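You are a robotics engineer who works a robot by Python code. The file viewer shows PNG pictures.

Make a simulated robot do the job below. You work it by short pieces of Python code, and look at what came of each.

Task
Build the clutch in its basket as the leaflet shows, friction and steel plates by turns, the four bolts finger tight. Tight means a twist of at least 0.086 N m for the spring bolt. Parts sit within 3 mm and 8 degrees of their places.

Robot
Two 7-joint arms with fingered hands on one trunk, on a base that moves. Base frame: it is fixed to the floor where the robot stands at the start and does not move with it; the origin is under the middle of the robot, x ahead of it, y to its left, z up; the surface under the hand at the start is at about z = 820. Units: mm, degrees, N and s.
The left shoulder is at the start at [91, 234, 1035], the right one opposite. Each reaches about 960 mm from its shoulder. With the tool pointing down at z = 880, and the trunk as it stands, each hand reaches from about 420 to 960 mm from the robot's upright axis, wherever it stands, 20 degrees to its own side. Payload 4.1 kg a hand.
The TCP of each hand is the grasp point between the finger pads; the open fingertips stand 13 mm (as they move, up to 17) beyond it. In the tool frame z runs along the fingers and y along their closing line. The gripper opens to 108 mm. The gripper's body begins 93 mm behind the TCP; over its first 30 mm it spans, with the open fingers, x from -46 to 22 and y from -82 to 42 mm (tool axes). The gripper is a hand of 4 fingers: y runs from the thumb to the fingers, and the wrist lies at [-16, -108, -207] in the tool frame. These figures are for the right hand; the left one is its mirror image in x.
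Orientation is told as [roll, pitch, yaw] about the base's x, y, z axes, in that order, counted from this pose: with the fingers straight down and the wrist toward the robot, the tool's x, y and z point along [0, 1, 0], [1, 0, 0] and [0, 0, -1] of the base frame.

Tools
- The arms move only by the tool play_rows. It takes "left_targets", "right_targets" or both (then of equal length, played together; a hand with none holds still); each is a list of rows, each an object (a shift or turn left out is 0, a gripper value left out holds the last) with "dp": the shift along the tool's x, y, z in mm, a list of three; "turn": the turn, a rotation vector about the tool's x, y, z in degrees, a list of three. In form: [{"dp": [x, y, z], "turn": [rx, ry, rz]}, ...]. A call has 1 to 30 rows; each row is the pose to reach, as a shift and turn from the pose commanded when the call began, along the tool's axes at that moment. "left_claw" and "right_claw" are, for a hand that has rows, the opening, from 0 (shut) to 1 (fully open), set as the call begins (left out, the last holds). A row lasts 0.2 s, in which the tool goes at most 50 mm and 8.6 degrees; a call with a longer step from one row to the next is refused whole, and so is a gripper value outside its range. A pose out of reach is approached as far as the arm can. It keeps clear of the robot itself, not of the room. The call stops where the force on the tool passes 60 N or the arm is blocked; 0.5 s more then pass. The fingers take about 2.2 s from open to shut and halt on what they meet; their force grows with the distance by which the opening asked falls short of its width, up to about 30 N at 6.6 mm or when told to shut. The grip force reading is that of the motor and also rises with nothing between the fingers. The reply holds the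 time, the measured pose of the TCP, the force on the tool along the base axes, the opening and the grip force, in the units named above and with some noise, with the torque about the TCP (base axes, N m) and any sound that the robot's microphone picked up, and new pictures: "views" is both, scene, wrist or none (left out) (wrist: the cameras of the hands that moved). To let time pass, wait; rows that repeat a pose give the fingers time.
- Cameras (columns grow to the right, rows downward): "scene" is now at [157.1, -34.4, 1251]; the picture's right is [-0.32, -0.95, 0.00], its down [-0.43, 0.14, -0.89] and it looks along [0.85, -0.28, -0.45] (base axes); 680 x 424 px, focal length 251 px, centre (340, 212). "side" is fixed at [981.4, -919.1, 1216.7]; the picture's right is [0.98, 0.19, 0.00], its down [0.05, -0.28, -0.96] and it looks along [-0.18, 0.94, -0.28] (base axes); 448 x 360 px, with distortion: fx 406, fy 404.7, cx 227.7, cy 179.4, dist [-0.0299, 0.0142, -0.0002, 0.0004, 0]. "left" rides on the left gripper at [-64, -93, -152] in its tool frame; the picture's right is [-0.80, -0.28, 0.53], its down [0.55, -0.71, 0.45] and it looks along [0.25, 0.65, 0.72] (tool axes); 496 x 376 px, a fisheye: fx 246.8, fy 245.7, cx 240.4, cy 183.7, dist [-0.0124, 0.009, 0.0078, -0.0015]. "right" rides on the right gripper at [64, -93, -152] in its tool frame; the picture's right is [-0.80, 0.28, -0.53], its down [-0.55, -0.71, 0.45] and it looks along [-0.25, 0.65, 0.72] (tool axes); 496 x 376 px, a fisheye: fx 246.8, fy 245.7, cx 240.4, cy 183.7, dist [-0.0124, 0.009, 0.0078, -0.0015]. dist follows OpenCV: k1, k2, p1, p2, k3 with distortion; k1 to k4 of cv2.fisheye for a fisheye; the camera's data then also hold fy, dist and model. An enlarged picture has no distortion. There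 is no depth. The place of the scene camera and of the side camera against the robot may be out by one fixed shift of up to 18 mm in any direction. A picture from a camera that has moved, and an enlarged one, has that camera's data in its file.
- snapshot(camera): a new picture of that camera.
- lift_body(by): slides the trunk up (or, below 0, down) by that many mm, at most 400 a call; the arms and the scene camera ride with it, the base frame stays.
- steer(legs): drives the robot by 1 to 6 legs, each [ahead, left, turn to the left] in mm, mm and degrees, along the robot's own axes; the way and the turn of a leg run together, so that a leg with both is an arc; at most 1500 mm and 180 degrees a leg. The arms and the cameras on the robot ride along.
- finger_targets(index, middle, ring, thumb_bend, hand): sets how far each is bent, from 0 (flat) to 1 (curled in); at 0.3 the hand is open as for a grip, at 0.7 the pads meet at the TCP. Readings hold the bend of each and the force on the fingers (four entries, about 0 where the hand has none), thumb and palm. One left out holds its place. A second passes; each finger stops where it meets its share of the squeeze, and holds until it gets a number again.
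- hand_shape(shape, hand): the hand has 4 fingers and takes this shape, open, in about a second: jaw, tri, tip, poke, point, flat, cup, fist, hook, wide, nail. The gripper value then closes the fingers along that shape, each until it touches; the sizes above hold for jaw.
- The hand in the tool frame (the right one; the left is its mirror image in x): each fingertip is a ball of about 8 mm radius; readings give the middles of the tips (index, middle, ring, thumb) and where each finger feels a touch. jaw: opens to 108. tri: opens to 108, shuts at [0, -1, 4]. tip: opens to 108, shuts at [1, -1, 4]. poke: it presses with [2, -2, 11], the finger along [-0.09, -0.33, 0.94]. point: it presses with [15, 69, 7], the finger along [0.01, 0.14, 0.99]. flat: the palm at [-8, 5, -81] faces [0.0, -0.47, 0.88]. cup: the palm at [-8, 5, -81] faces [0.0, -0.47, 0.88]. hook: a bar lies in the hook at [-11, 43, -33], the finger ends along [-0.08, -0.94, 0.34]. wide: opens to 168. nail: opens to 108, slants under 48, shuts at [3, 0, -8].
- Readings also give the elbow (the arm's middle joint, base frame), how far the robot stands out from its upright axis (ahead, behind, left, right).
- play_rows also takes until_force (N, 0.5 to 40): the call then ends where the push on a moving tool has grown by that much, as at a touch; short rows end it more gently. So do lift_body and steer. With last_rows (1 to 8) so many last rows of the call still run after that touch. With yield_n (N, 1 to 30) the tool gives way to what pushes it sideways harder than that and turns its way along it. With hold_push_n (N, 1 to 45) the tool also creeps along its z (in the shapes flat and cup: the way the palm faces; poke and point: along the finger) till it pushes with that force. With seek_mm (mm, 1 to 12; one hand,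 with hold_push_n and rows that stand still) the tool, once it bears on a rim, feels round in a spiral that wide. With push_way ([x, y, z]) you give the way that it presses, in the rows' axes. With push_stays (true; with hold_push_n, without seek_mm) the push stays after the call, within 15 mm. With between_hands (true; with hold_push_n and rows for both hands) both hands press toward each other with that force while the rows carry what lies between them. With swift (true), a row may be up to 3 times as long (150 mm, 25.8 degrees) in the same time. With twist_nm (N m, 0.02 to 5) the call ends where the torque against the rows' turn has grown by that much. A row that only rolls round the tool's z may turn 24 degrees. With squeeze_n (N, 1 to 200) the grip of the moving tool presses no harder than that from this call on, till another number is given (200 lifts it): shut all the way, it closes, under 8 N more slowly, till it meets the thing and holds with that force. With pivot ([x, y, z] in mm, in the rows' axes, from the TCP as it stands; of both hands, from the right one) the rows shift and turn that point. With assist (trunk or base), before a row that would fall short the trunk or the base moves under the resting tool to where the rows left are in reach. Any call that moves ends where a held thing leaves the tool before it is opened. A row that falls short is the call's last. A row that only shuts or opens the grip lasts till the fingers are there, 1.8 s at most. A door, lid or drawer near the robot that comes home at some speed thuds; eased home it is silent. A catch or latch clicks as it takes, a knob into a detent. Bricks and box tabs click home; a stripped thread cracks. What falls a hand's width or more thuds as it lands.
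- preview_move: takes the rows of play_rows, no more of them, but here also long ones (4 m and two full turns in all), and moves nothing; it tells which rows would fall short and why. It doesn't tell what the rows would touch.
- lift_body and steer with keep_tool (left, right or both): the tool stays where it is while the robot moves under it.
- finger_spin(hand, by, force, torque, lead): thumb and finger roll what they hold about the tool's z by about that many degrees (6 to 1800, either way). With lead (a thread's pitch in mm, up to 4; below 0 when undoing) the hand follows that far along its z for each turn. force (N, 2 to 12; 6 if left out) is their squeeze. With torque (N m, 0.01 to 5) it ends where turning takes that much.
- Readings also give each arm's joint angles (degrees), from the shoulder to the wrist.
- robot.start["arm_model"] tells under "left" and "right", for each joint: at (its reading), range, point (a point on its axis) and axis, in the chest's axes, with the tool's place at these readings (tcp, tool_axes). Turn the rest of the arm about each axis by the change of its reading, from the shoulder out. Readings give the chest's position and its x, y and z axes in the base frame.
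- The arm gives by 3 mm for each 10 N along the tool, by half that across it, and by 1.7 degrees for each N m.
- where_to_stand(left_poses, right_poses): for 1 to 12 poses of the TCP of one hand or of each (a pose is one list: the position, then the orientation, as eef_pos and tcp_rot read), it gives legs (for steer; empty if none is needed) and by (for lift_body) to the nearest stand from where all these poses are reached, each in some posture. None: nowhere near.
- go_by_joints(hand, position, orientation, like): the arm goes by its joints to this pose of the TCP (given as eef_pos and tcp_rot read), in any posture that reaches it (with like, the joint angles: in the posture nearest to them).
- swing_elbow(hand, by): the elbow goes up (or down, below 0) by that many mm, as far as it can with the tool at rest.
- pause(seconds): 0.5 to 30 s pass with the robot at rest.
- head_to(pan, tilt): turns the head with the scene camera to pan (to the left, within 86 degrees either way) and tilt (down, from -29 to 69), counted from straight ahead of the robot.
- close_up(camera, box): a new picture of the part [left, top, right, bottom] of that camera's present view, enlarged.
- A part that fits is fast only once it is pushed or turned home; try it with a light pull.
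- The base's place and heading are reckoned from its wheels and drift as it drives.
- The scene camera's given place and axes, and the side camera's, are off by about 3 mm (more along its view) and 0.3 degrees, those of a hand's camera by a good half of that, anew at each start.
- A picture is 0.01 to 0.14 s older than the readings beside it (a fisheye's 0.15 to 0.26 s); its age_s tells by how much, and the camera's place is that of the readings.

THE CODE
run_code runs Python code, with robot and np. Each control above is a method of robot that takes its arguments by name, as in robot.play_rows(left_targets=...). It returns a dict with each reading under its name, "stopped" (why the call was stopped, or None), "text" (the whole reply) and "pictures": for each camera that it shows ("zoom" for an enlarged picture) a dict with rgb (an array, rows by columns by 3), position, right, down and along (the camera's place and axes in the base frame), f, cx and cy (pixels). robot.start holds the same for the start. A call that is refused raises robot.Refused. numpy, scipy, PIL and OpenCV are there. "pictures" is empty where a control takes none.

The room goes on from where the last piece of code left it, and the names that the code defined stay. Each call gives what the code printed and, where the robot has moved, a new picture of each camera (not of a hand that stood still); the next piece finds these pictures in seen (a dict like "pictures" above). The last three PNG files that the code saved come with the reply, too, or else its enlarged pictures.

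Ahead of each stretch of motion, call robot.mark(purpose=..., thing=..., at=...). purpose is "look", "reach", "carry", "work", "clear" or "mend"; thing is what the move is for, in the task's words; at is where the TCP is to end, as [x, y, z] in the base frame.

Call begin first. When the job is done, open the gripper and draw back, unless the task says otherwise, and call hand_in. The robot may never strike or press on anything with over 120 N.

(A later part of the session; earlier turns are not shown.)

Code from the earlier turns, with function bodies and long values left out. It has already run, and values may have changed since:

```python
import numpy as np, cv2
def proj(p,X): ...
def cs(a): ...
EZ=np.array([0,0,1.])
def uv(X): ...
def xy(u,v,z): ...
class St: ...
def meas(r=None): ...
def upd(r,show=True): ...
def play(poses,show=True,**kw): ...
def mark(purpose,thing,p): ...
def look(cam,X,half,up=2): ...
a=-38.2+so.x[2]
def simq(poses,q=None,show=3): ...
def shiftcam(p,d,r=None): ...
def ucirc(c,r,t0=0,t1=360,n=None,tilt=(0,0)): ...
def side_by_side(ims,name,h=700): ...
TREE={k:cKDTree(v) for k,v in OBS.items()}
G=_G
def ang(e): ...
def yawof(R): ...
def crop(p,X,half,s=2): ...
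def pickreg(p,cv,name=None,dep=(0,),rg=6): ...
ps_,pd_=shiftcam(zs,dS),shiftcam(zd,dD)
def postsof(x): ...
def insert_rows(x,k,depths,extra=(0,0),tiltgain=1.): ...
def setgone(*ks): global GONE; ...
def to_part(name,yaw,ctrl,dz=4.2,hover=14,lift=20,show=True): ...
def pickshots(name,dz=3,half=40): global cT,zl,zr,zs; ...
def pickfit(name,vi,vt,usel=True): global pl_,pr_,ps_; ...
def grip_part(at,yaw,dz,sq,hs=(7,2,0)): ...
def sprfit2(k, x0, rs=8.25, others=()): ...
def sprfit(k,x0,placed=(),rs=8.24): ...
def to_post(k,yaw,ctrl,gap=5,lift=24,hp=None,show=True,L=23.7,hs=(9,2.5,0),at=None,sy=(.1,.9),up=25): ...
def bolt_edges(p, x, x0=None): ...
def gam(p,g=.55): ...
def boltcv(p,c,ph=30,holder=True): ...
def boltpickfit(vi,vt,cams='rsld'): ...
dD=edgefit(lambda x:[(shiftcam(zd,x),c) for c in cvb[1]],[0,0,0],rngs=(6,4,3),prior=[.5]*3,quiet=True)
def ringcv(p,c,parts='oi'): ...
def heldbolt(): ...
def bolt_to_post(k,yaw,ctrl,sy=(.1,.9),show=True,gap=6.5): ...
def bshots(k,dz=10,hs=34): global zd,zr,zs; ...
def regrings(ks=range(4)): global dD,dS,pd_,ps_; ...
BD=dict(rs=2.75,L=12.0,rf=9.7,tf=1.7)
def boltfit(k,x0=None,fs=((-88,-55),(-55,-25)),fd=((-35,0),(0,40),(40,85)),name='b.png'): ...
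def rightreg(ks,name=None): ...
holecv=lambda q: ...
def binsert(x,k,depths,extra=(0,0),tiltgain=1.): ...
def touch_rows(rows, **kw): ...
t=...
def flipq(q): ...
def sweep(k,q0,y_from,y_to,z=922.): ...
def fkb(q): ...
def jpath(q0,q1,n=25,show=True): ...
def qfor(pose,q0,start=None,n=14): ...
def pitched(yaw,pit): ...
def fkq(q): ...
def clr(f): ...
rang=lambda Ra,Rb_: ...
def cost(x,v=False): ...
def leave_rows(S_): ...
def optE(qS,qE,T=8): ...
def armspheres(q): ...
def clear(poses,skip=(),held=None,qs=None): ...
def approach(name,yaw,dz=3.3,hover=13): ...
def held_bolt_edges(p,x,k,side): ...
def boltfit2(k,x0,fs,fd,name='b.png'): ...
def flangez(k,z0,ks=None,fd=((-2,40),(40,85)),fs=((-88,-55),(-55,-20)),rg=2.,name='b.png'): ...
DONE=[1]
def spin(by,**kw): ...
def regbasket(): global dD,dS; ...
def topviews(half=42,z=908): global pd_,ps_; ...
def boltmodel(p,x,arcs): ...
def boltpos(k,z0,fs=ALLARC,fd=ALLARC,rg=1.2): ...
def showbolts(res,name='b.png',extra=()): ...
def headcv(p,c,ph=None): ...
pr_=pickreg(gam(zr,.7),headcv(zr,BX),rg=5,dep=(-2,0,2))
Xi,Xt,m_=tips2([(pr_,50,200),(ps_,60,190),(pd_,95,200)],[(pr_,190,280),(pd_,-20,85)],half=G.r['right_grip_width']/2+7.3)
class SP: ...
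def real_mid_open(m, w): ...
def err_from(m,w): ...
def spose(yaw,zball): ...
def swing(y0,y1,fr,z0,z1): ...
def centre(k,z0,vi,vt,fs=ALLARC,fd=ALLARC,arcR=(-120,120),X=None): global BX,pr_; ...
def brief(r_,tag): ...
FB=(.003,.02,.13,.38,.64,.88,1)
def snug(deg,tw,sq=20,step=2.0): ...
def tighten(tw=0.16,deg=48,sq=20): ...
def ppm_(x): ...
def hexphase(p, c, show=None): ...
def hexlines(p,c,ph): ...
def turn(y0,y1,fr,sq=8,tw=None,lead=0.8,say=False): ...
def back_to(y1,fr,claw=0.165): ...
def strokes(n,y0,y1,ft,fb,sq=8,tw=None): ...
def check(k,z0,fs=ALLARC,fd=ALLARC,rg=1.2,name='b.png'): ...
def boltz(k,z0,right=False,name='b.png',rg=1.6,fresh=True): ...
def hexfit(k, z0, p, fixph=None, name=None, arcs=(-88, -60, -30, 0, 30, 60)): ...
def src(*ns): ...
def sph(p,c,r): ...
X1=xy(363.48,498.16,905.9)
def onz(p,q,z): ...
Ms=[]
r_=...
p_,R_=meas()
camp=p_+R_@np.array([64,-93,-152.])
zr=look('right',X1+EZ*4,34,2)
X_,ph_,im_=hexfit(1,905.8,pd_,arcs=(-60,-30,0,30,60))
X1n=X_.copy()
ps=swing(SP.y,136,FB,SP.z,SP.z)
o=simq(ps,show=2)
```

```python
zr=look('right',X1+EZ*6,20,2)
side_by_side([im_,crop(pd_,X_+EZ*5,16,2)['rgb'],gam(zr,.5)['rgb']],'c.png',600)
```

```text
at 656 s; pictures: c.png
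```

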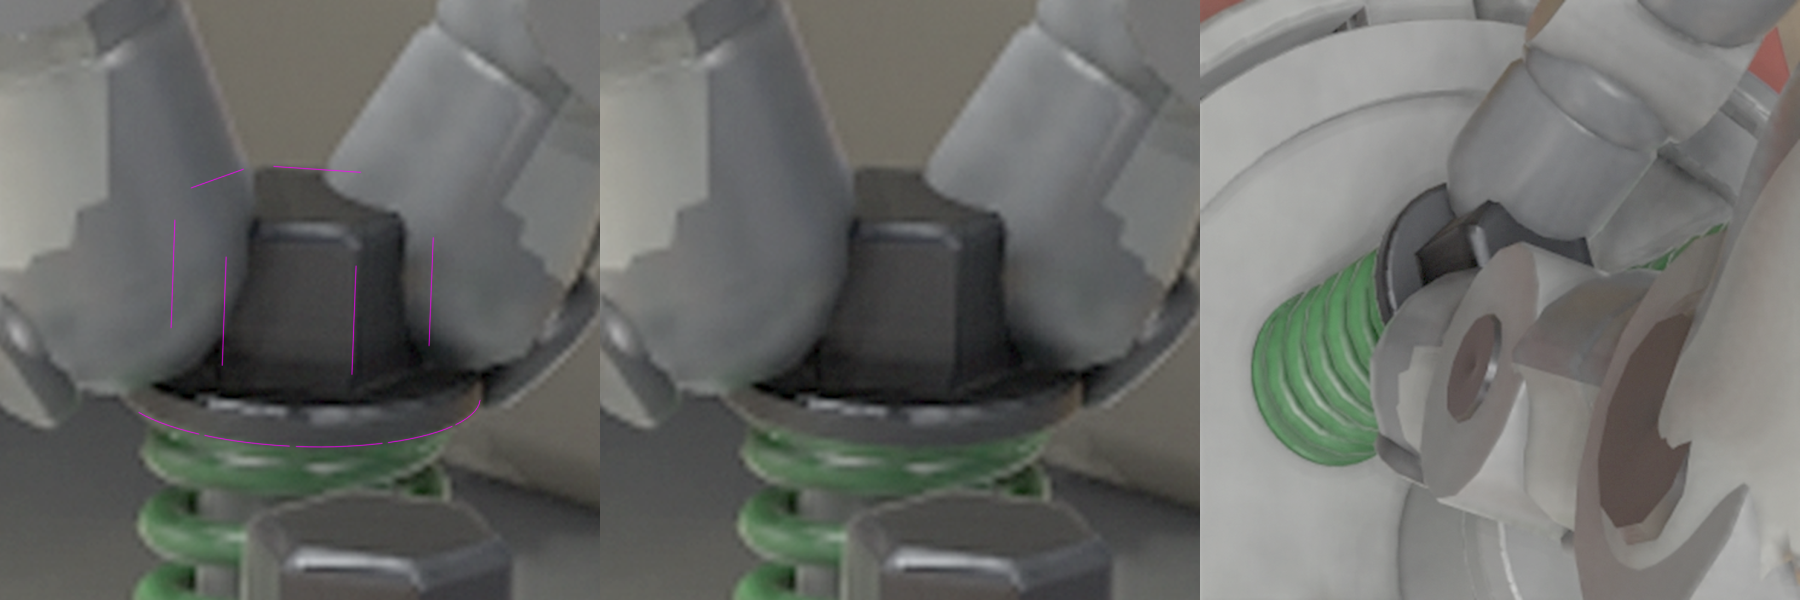

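```python
X1=xy(364.1,498.6,905.9); SP.axis=X1.copy()
mark('work','spring bolt',spose(132,SP.z)[0])
r_=back_to(132,FB,claw=0.19); brief(r_,'back'); print(meas()[0]-spose(132,SP.z)[0])
regbasket(); topviews(34,910); zr=look('right',X1+EZ*4,34,2)
side_by_side([zr['rgb'],ps_['rgb'],pd_['rgb']],'c.png',520)
```

```text
back t 658.2 yaw 132 F [-0.8, 0.5, -0.2] Mz 0.00 w 24.0 ff 0.1/0.0 elb z 1106 q6 -61  
[-0.29  0.82  0.35]
dS [ 0.89  0.28 -0.79] dD [0.05 0.02 0.11]
at 658 s; pictures: scene, right, side, c.png
```

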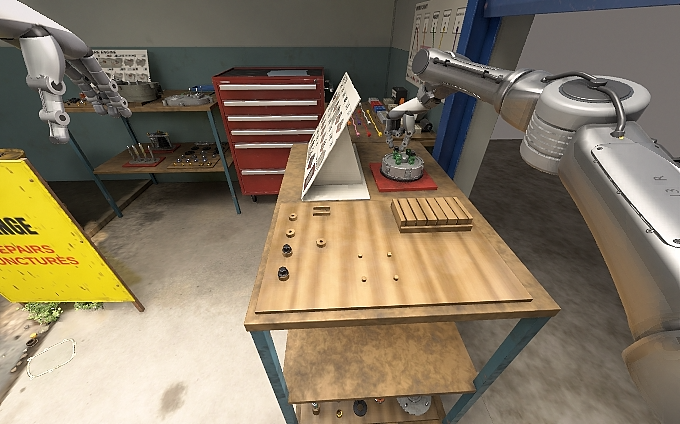

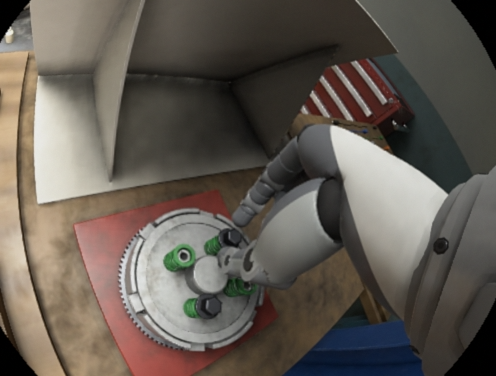

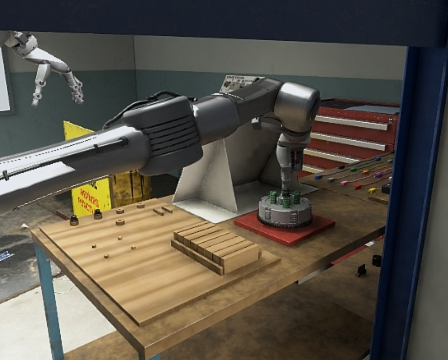

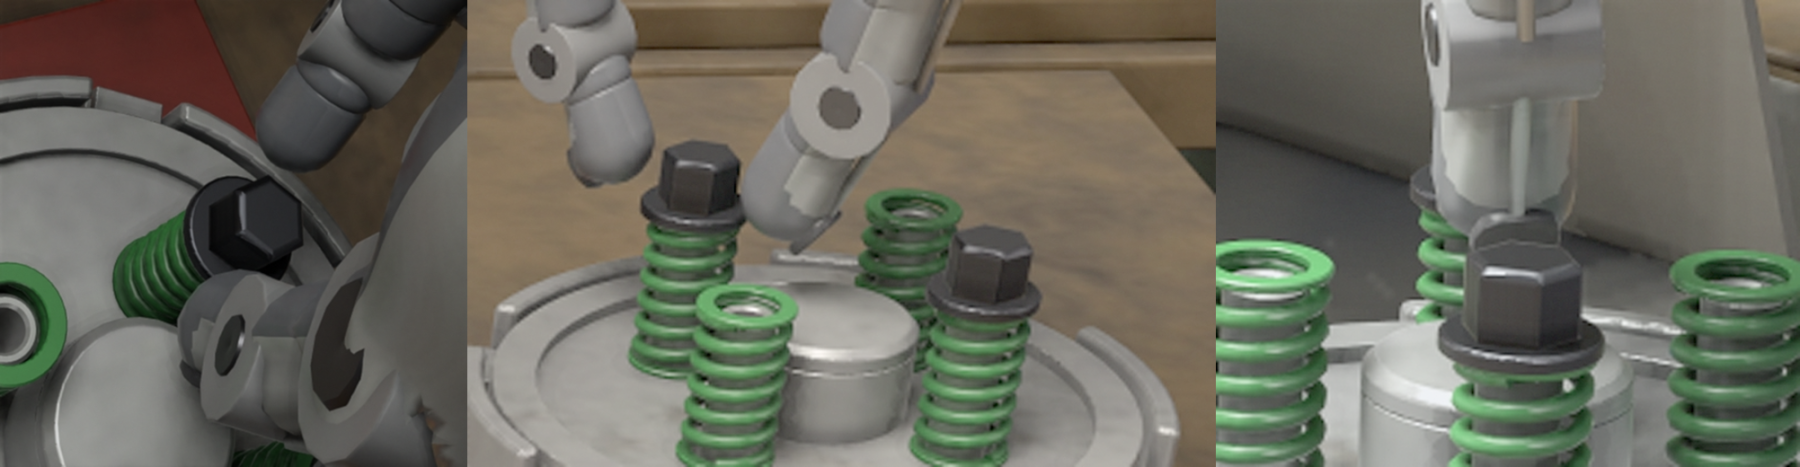

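```python
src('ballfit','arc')
X_,ph_,im_=hexfit(1,905.8,ps_); X1s=X_
m_=centre(1,905.9,[('r',50,200),('s',-10,100)],[('r',190,290),('s',100,200),('d',140,190),('d',-10,40)],X=X1,arcR=(-120,30))
print('e',err_from(m_,G.r['right_grip_width']).round(2))
Xr,phr,imr=hexfit(1,905.8,pr_,arcs=(-88,-60,-30))
side_by_side([imr,im_],'c.png',440)
```

```text
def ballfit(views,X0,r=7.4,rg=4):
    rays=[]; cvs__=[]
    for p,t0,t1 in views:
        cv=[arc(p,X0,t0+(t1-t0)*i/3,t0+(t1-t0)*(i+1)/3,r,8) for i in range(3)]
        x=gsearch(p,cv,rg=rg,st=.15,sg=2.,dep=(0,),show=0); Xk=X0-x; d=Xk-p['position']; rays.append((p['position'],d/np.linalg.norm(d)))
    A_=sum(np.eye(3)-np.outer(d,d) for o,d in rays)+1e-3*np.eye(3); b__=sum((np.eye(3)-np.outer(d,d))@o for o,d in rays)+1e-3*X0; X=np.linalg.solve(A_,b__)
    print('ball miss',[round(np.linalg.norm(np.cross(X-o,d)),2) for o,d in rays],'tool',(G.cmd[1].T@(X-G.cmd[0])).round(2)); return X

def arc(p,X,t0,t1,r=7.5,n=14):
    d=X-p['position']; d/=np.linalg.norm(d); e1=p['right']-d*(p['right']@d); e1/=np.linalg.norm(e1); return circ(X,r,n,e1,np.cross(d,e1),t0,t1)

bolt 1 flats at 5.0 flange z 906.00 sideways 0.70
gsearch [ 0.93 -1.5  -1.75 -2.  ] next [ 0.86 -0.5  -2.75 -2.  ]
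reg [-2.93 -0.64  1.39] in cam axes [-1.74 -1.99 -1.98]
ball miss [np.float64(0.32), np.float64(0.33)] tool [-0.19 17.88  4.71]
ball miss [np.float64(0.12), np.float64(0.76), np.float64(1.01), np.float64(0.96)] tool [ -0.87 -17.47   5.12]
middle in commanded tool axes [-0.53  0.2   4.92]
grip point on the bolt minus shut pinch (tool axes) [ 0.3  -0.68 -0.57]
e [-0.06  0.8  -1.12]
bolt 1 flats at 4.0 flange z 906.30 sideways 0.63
at 658 s; pictures: a.png, b.png, c.png
```

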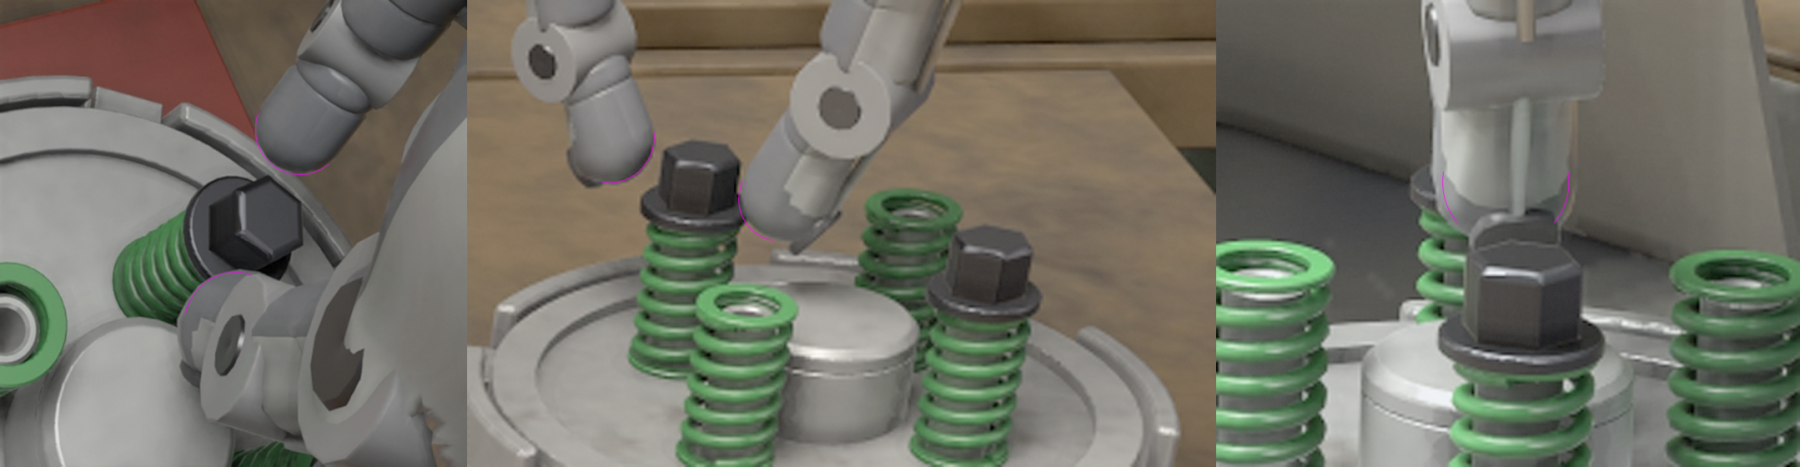

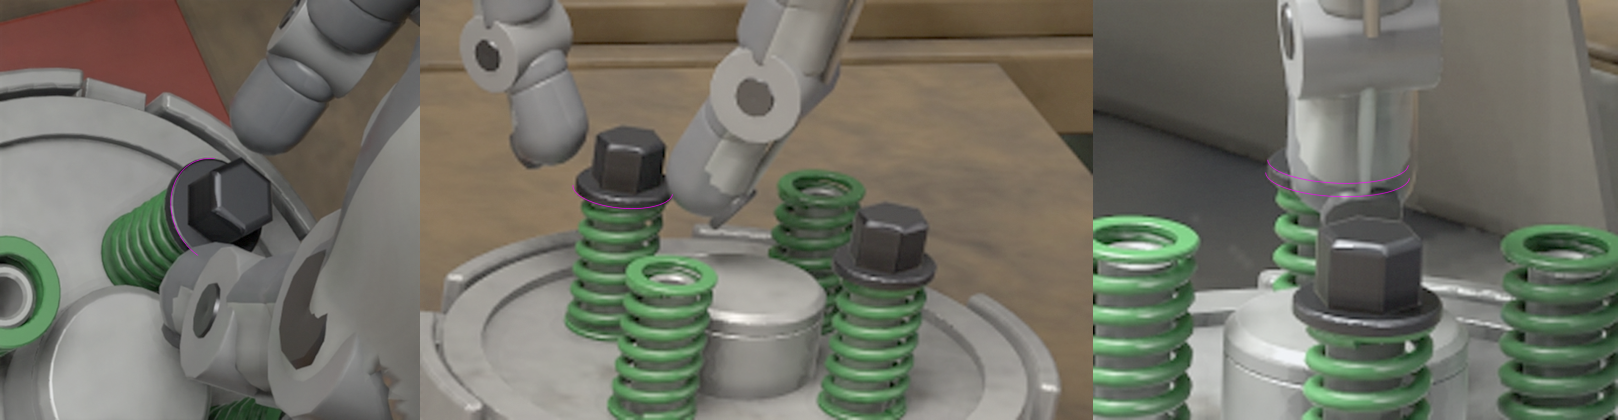

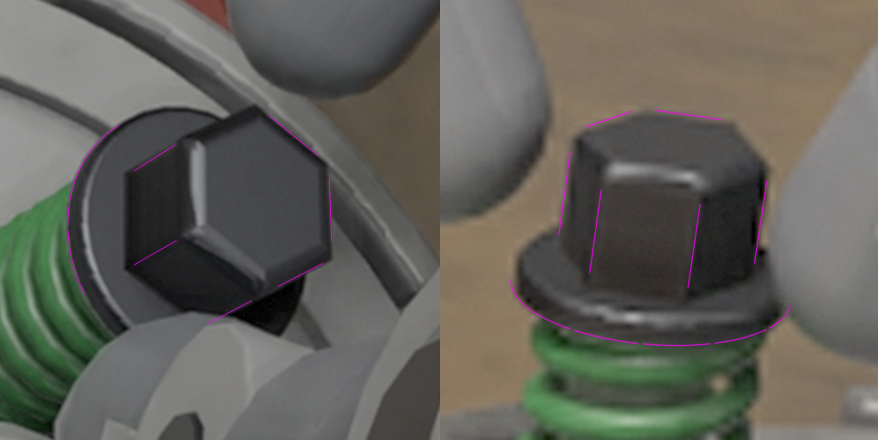

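```python
SP.e={60:(-.35,-.5,-.65),91:(0.35,0.0,-0.65),110:(.3,0.2,-0.65),132:(-.1,0.55,-1.0)}
mark('work','spring bolt',spose(98,SP.z)[0])
r_=tighten(tw=0.125,deg=38,sq=21)
print(r_['right_moment'],r_.get('right_touch'),r_['right_finger forces'],meas()[0]-G.cmd[0])
regbasket(); topviews(34,910); zr=look('right',X1+EZ*4,34,2)
side_by_side([zr['rgb'],ps_['rgb'],pd_['rgb']],'c.png',520)
```

```text
!! off 7.1
tighten t 661.9 yaw 95 F [-5.2, 2.6, 1.3] Mz 0.00 w 3.2 ff 0.1/0.0 elb z 1165 q6 -44  
turned 37.5
[0.05, 0.09, 0.0] None [0.1, 0.0, 0.0, 0.1, 0.0, 0.0] [-5.88  3.9  -0.7 ]
dS [ 0.71  0.32 -0.69] dD [-0.02 -0.03 -0.01]
at 662 s; pictures: scene, right, side, c.png
```

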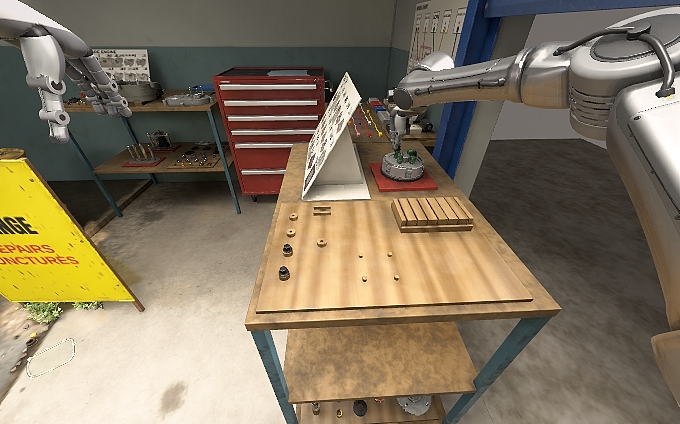

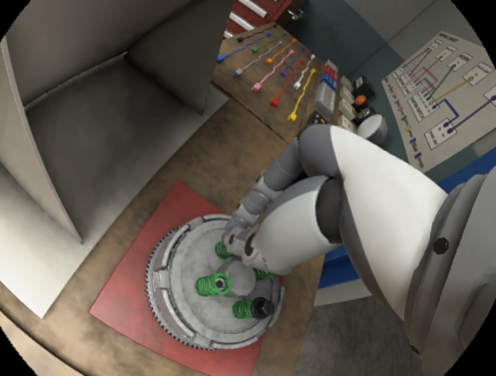

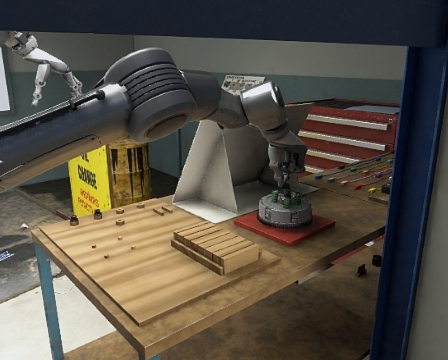

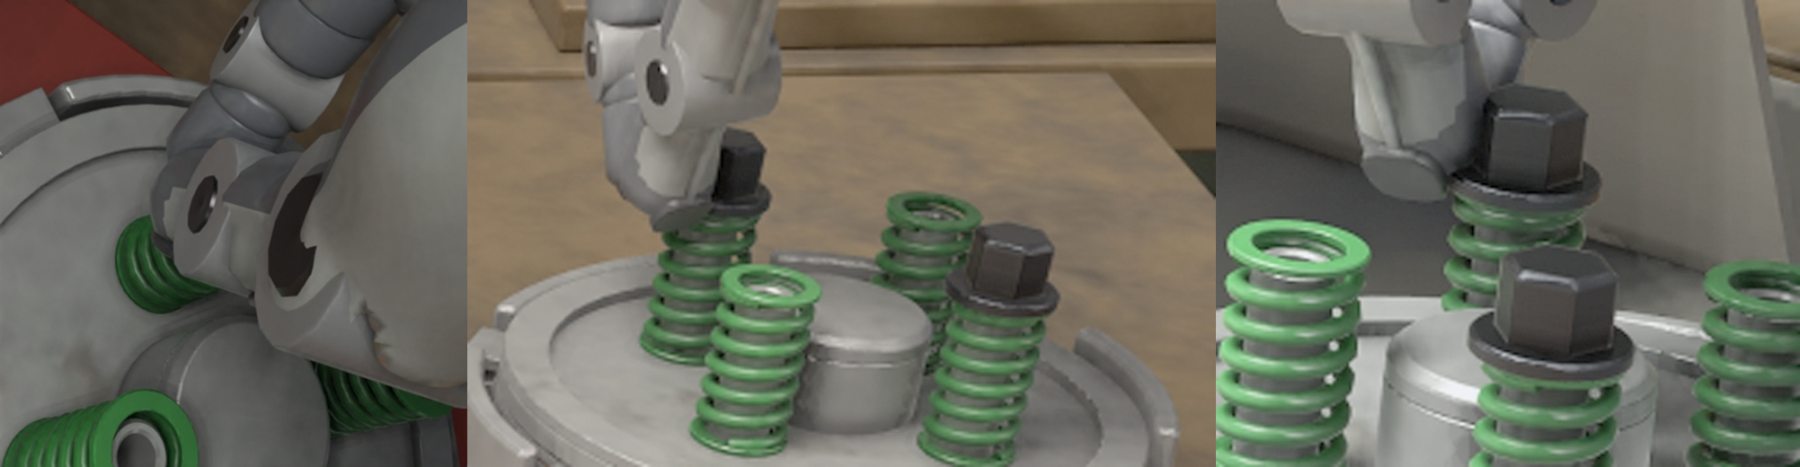

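```python
G.cmd=spose(94.5,SP.z); SP.y=94.5
mark('mend','spring bolt',G.cmd[0])
r_=play([G.cmd]*3,show=False,right_claw=0.19); brief(r_,'open'); G.cmd=spose(94.5,SP.z)
print(meas()[0]-G.cmd[0])
regbasket(); topviews(34,910); zr=look('right',X1+EZ*4,34,2)
side_by_side([zr['rgb'],ps_['rgb'],pd_['rgb']],'c.png',520)
```

```text
open t 664.3 yaw 95 F [-0.3, -0.3, 0.1] Mz 0.00 w 22.2 ff 0.1/0.0 elb z 1164 q6 -45  
[-3.28  3.   -0.6 ]
dS [ 0.94  0.25 -0.57] dD [0.03 0.04 0.09]
at 664 s; pictures: scene, right, side, c.png
```

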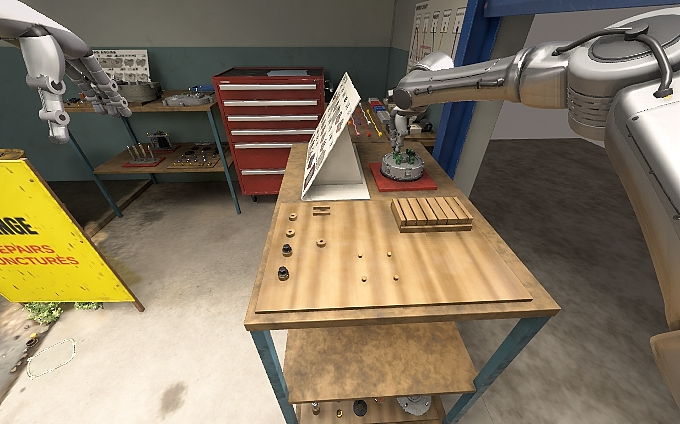

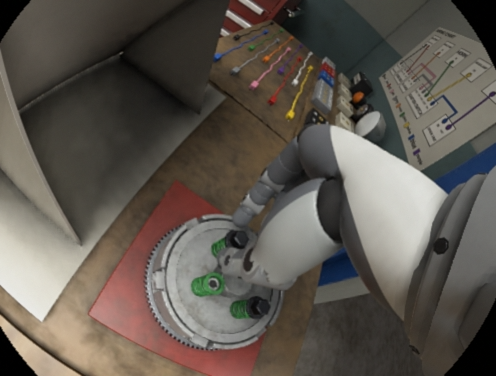

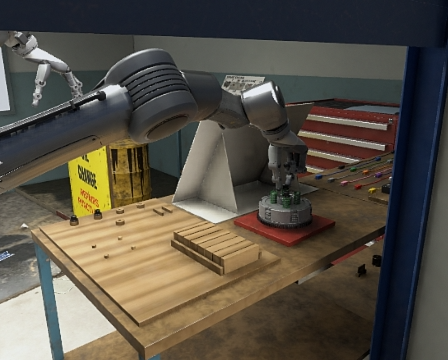

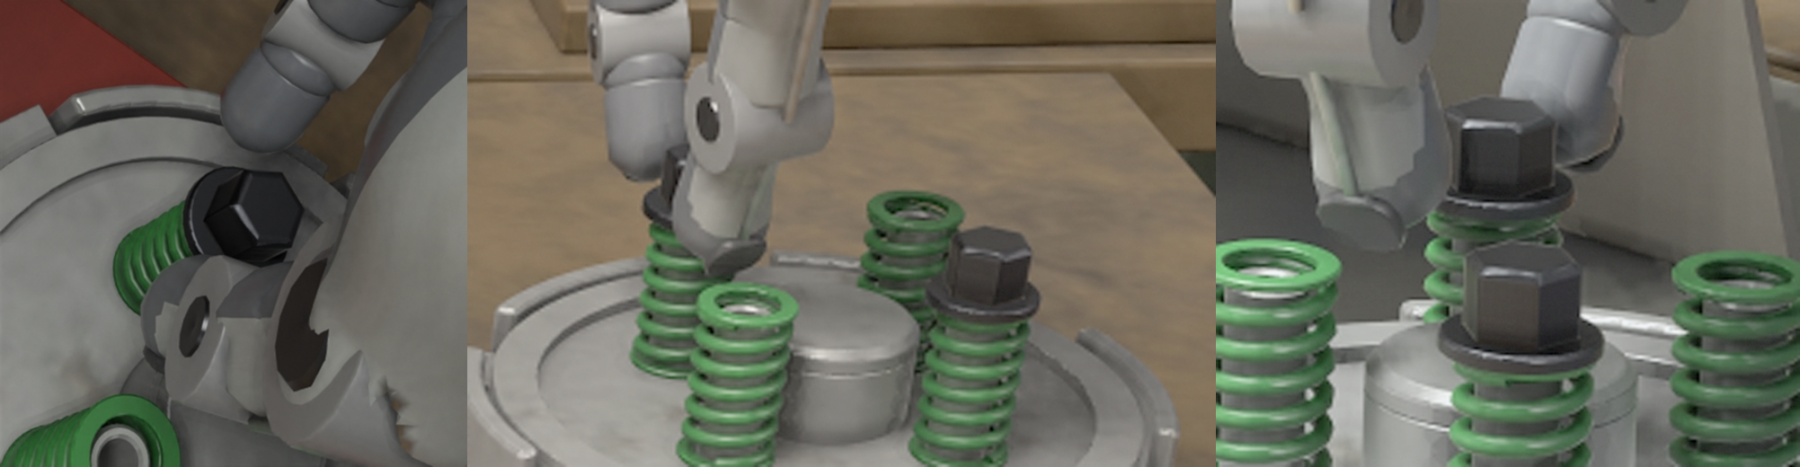

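```python
POST=postsof([384.45,478.6,903.7,44.5])
Xd,phd,imd=hexfit(1,905.8,pd_,arcs=(-60,-30,0,30,60)); X3d,ph3,im3=hexfit(3,905.8,pd_)
A0=ang(zr['position']-Xd); cv=[ucirc(Xd+EZ*BD['tf'],9.45,A0+t,A0+t+30,6) for t in range(-150,0,30)]
pr_=pickreg(gam(zr,.7),cv,rg=6,dep=(-2,0,2))
Xr,phr,imr=hexfit(1,905.8,pr_,arcs=(-88,-60,-30))
side_by_side([imd,im3,imr,crop(pr_,Xr+EZ*5,16,2)['rgb']],'c.png',440)
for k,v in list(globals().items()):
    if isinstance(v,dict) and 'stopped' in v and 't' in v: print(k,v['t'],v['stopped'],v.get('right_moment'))
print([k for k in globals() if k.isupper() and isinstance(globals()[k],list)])
```

```text
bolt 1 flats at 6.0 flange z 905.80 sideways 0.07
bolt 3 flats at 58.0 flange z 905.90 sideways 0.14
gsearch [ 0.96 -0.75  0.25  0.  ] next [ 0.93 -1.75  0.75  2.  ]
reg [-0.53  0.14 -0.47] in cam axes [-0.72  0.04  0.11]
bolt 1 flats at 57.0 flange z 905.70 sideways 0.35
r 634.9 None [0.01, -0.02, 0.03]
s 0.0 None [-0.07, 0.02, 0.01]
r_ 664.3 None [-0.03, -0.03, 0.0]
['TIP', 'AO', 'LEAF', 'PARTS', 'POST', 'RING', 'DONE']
at 664 s; pictures: c.png
```

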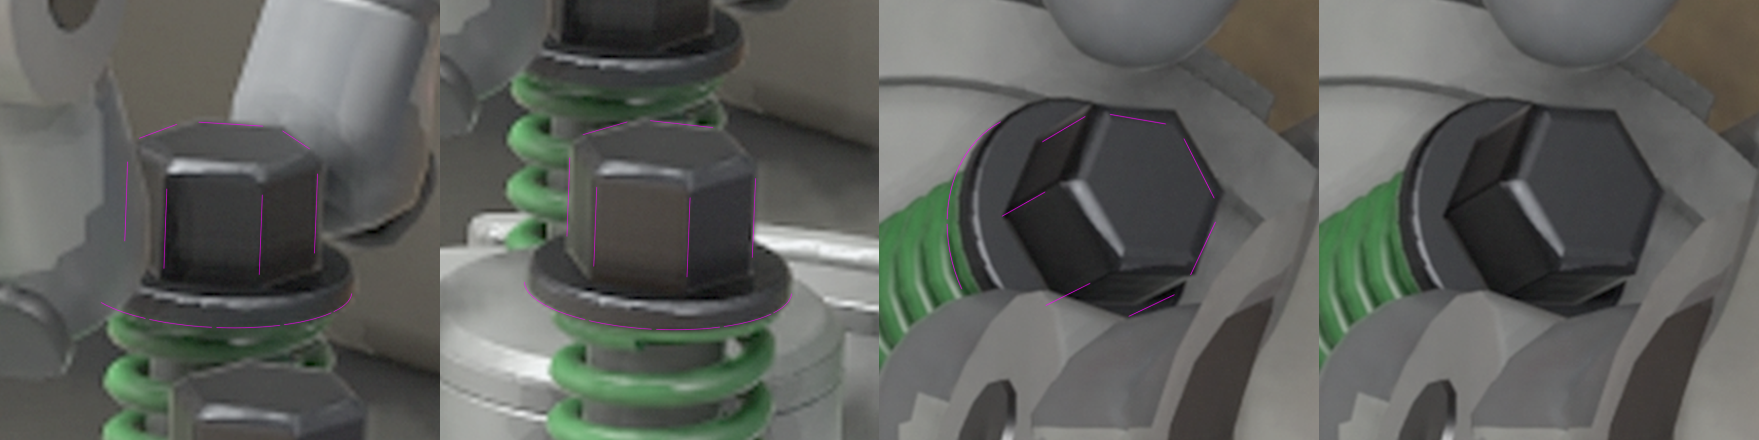

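```python
def hextop(p,X,qs,z=916.3):
    pc=crop(p,X+EZ*5,16,2); H_=pc['rgb'].shape[0]
    vs=np.array([uv(onz(pc,np.array(q)*H_/440,z)) for q in qs]); d_=vs-vs.mean(0); ph=(np.degrees(np.arctan2(d_[:,1],d_[:,0]))-30)%60
    m=np.degrees(np.angle(np.exp(6j*np.radians(ph)).mean()))/6%60; print(vs.mean(0).round(2),np.hypot(d_[:,0],d_[:,1]).round(2),ph.round(1),'flats at %.1f'%m); return m
hextop(pr_,Xr,[(221,105),(296,110),(344,190),(316,274),(241,262),(193,181)])
print(DONE)
```

```text
[365.22 499.49 916.3 ] [6.48 6.43 6.32 6.74 6.16 6.18] [ 1.9  3.7  2.4 58.9  2.8  1.4] flats at 1.8
[1]
at 664 s; pictures: none, as the robot has not moved
```

```python
X1=np.r_[Xd[:2],905.9]; SP.axis=X1.copy(); print(uv(X1))
SP.e={60:(-.35,-.5,-.65),91:(0.35,0.0,-0.65),110:(.0,0.2,-0.65),132:(-.5,0.55,-1.0)}
mark('mend','spring bolt',spose(134,SP.z)[0])
r_=back_to(134,(0.02,0.15,0.45,0.78,0.96,1),claw=0.19); brief(r_,'back'); print(meas()[0]-spose(134,SP.z)[0], G.cmd[0]-spose(134,SP.z)[0], r_['right_fingertips'])
regbasket(); topviews(34,910); zr=look('right',X1+EZ*4,34,2)
X_,ph_,im_=hexfit(1,905.8,ps_)
zz=shiftcam(gam(look('side',X1+EZ*8,18,2.5),.6),dD)
side_by_side([zr['rgb'],im_,zz['rgb']],'c.png',600)
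```

```text
[364.88 498.62 905.9 ]
back t 666.4 yaw 134 F [0.3, 1.0, -0.1] Mz 0.00 w 22.2 ff 0.0/0.0 elb z 1105 q6 -63  
[-0.47  2.11  0.15] [0. 0. 0.] [[0.3, 17.8, 3.6], [-9.4, -4.8, -51.0], [-27.5, -8.0, -59.4], [-1.5, -18.7, 2.9]]
dS [ 0.97  0.27 -0.62] dD [0.08 0.04 0.12]
bolt 1 flats at 1.0 flange z 906.10 sideways 0.07
at 666 s; pictures: scene, right, side, c.png
```

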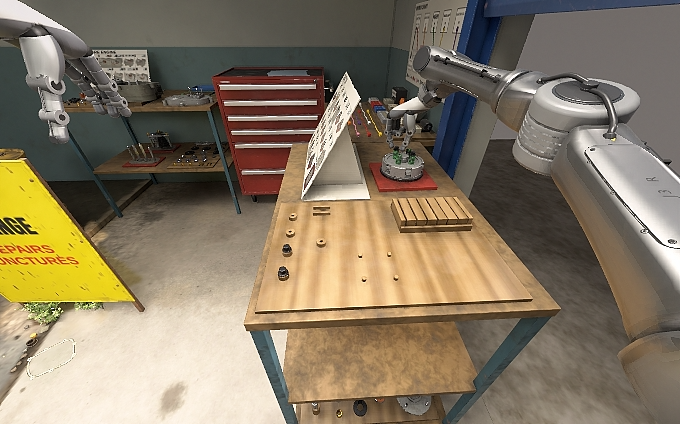

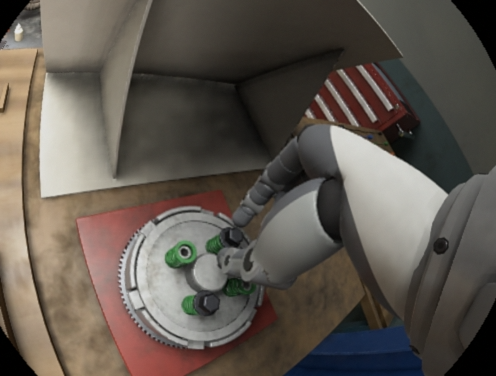

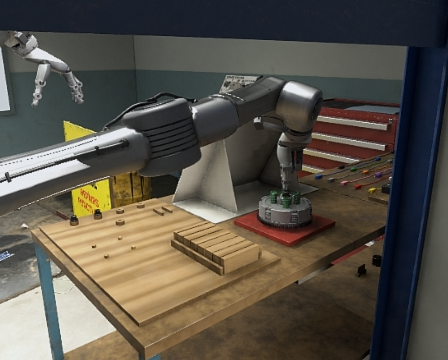

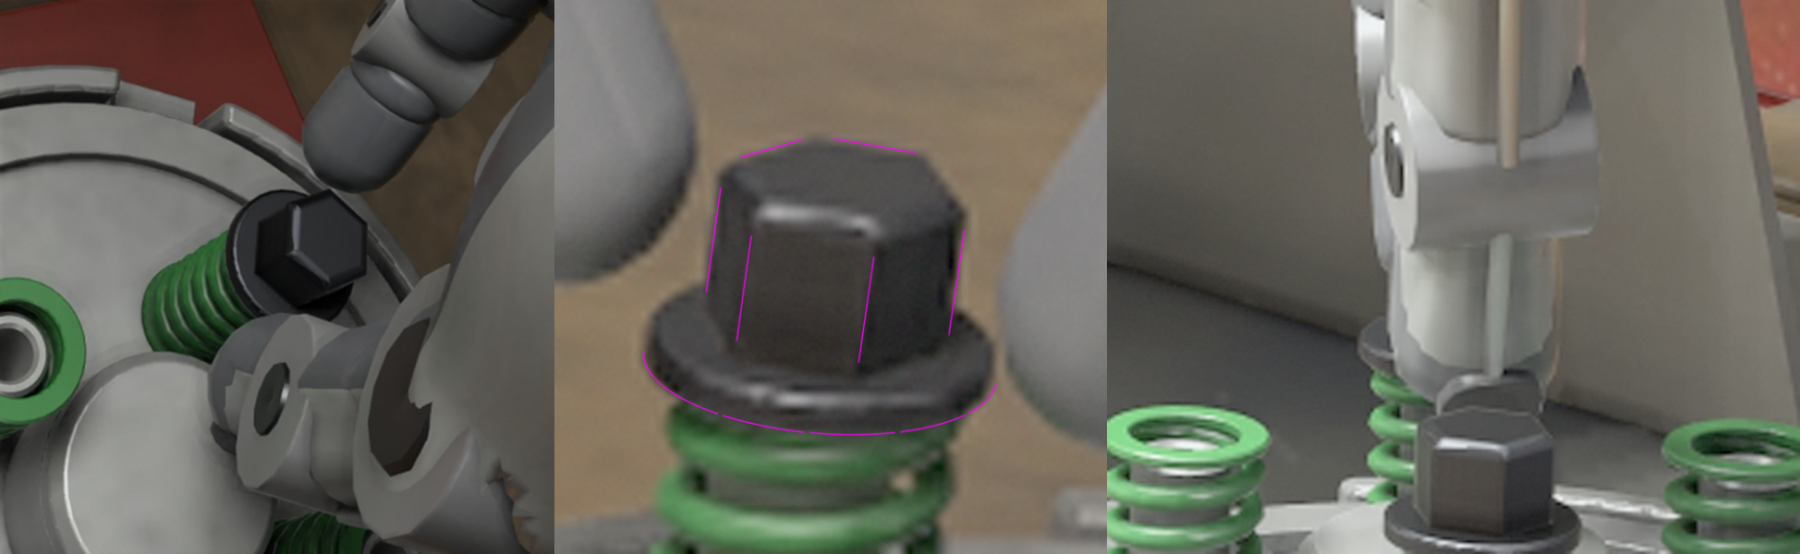

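```python
m_=centre(1,905.9,[('r',50,200),('s',-10,100)],[('r',190,290),('s',100,200),('d',140,190),('d',-10,40)],X=X1,arcR=(-120,30))
print('e',err_from(m_,G.r['right_grip_width']).round(2))
# profile across the thumb and the flange in the side picture
zz=shiftcam(look('side',X1+EZ*8,18,2.5),dD); lat=cs(a+ang(zz['position']-X1)+90); g=zz['rgb'].astype(float).mean(2)
import matplotlib; matplotlib.use('Agg'); import matplotlib.pyplot as plt
fig,ax=plt.subplots(1,1,figsize=(14,5)); t=np.arange(-14,14,.05)
Xt=G.cmd[0]+G.cmd[1]@np.array([0,-18.7,3.5]); Xt0=Xt-lat*((Xt-X1)@lat)
for nm,c in (('thumb z',Xt0),('thumb z+2',Xt0+2*EZ),('flange',X1+EZ*1.0),('spring',X1-EZ*6)):
    q=np.round(proj(zz,c+t[:,None]*lat)).astype(int); ax.plot(t,g[q[:,1],q[:,0]],label=nm)
ax.legend(); ax.grid(); ax.set_xticks(range(-14,15)); fig.savefig('c.png'); print('cmd thumb line lateral',(Xt-X1)@lat)
```

```text
gsearch [ 0.97 -2.75  1.25  0.  ] next [ 0.94 -1.75  0.   -2.  ]
reg [-1.66 -1.69 -2.  ] in cam axes [-2.96  0.92  0.02]
ball miss [np.float64(0.19), np.float64(0.19)] tool [ 1.51 16.56  3.97]
ball miss [np.float64(0.89), np.float64(0.78), np.float64(0.58), np.float64(1.24)] tool [ -0.3  -18.94   4.92]
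middle in commanded tool axes [ 0.6  -1.19  4.44]
grip point on the bolt minus shut pinch (tool axes) [-0.62  1.2   0.21]
e [-0.97 -0.71 -0.64]
Traceback (most recent call last):
  File "code301", line 5, in <module>
    import matplotlib; matplotlib.use('Agg'); import matplotlib.pyplot as plt
    ^^^^^^^^^^^^^^^^^
ModuleNotFoundError: No module named 'matplotlib'
at 666 s; pictures: a.png, b.png
```

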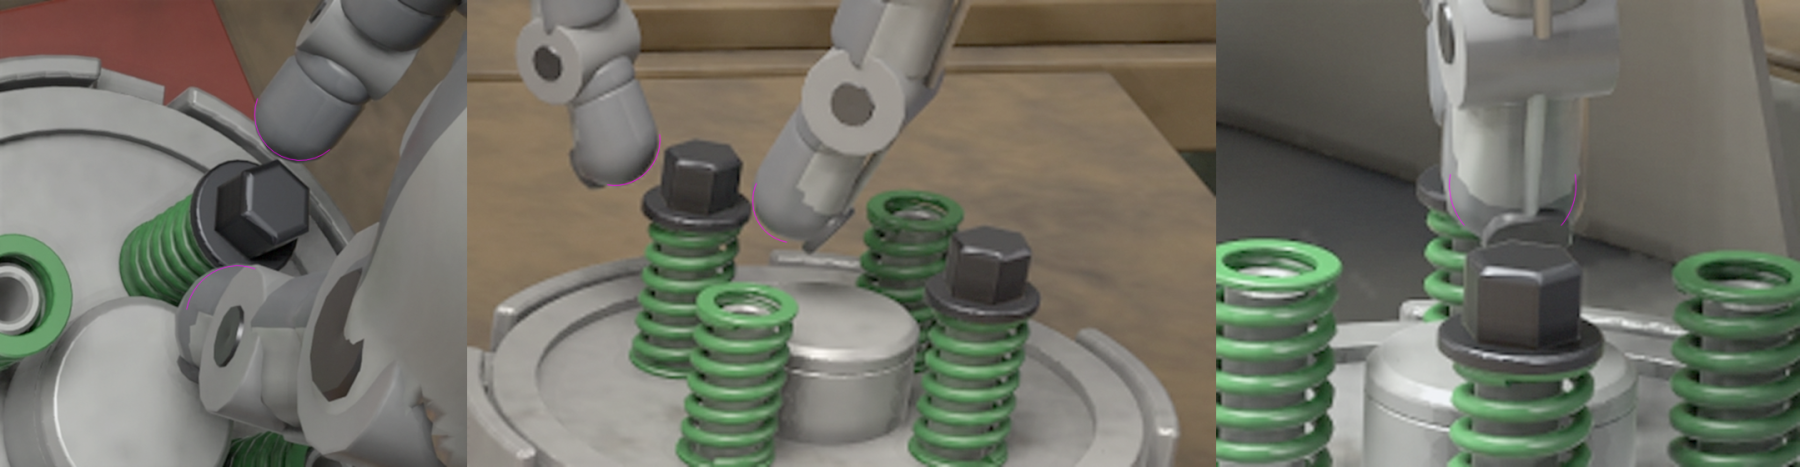

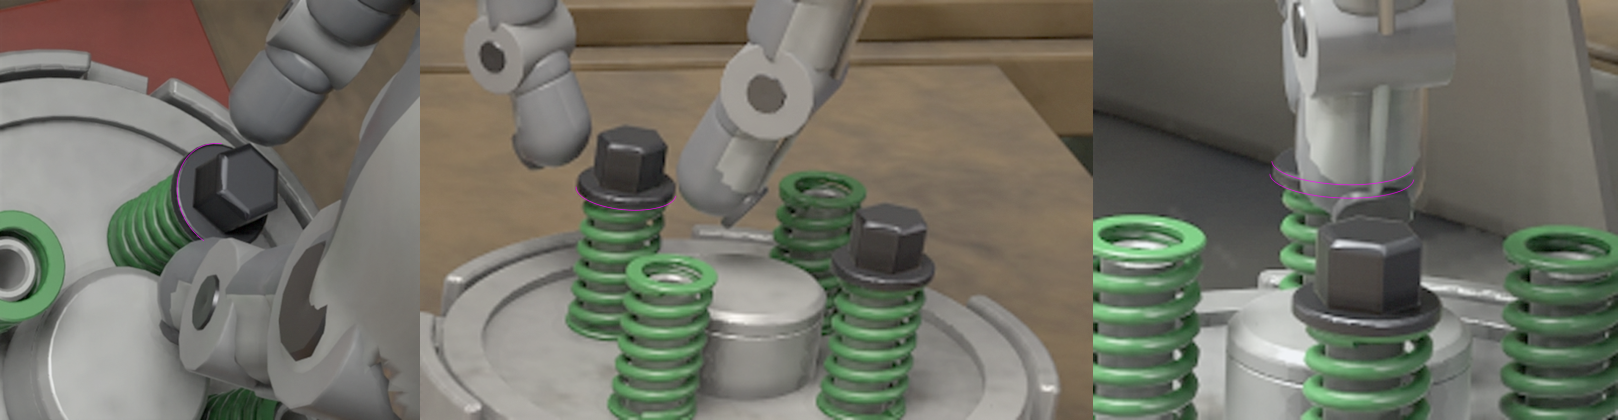

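```python
SP.e={100:(-.5,-.6,-.6),134:(-.97,-.5,-.7)}
def twist(ds,tw,sq):
    y0=SP.y; rows_=[spose(y0-d,SP.z) for d in ds]
    r_=play(rows_,show=False,right_claw=0,squeeze_n=sq,twist_nm=tw); brief(r_,'twist')
    y_=yawof(meas()[1]) if r_['stopped'] else yawof(rows_[-1][1]); G.cmd=spose(y_,SP.z); SP.y=y_
    print('turned %.1f'%(y0-y_),'M',r_['right_moment'],'F tool',(G.cmd[1].T@np.array(r_['right_contact_force'])).round(1),'off tool',(G.cmd[1].T@(meas()[0]-G.cmd[0])).round(1),r_.get('right_touch')); return r_
mark('work','spring bolt',spose(103,SP.z)[0])
r_=twist((.1,.3,.8,4,10,16,22,27,30,31),0.115,29)
regbasket(); topviews(34,910); zr=look('right',X1+EZ*4,34,2)
side_by_side([zr['rgb'],ps_['rgb'],pd_['rgb']],'c.png',520)
```

```text
!! off 2.2
twist t 669.4 yaw 104 F [1.2, 1.2, -0.6] Mz 0.14 w 8.9 ff 28.7/24.7 elb z 1151 q6 -44 stopped in row 10 (right hand): the torque grew by the amount asked; the commanded pose is now the measured one 
turned 29.8 M [0.03, -0.01, 0.14] F tool [-0.6  1.6  0.6] off tool [1.1 1.7 0.8] [[1.1, 4.2, 3.5], None, None, [0.8, -7.1, 2.7]]
dS [ 0.87  0.28 -0.72] dD [0.06 0.05 0.13]
at 669 s; pictures: scene, right, side, c.png
```

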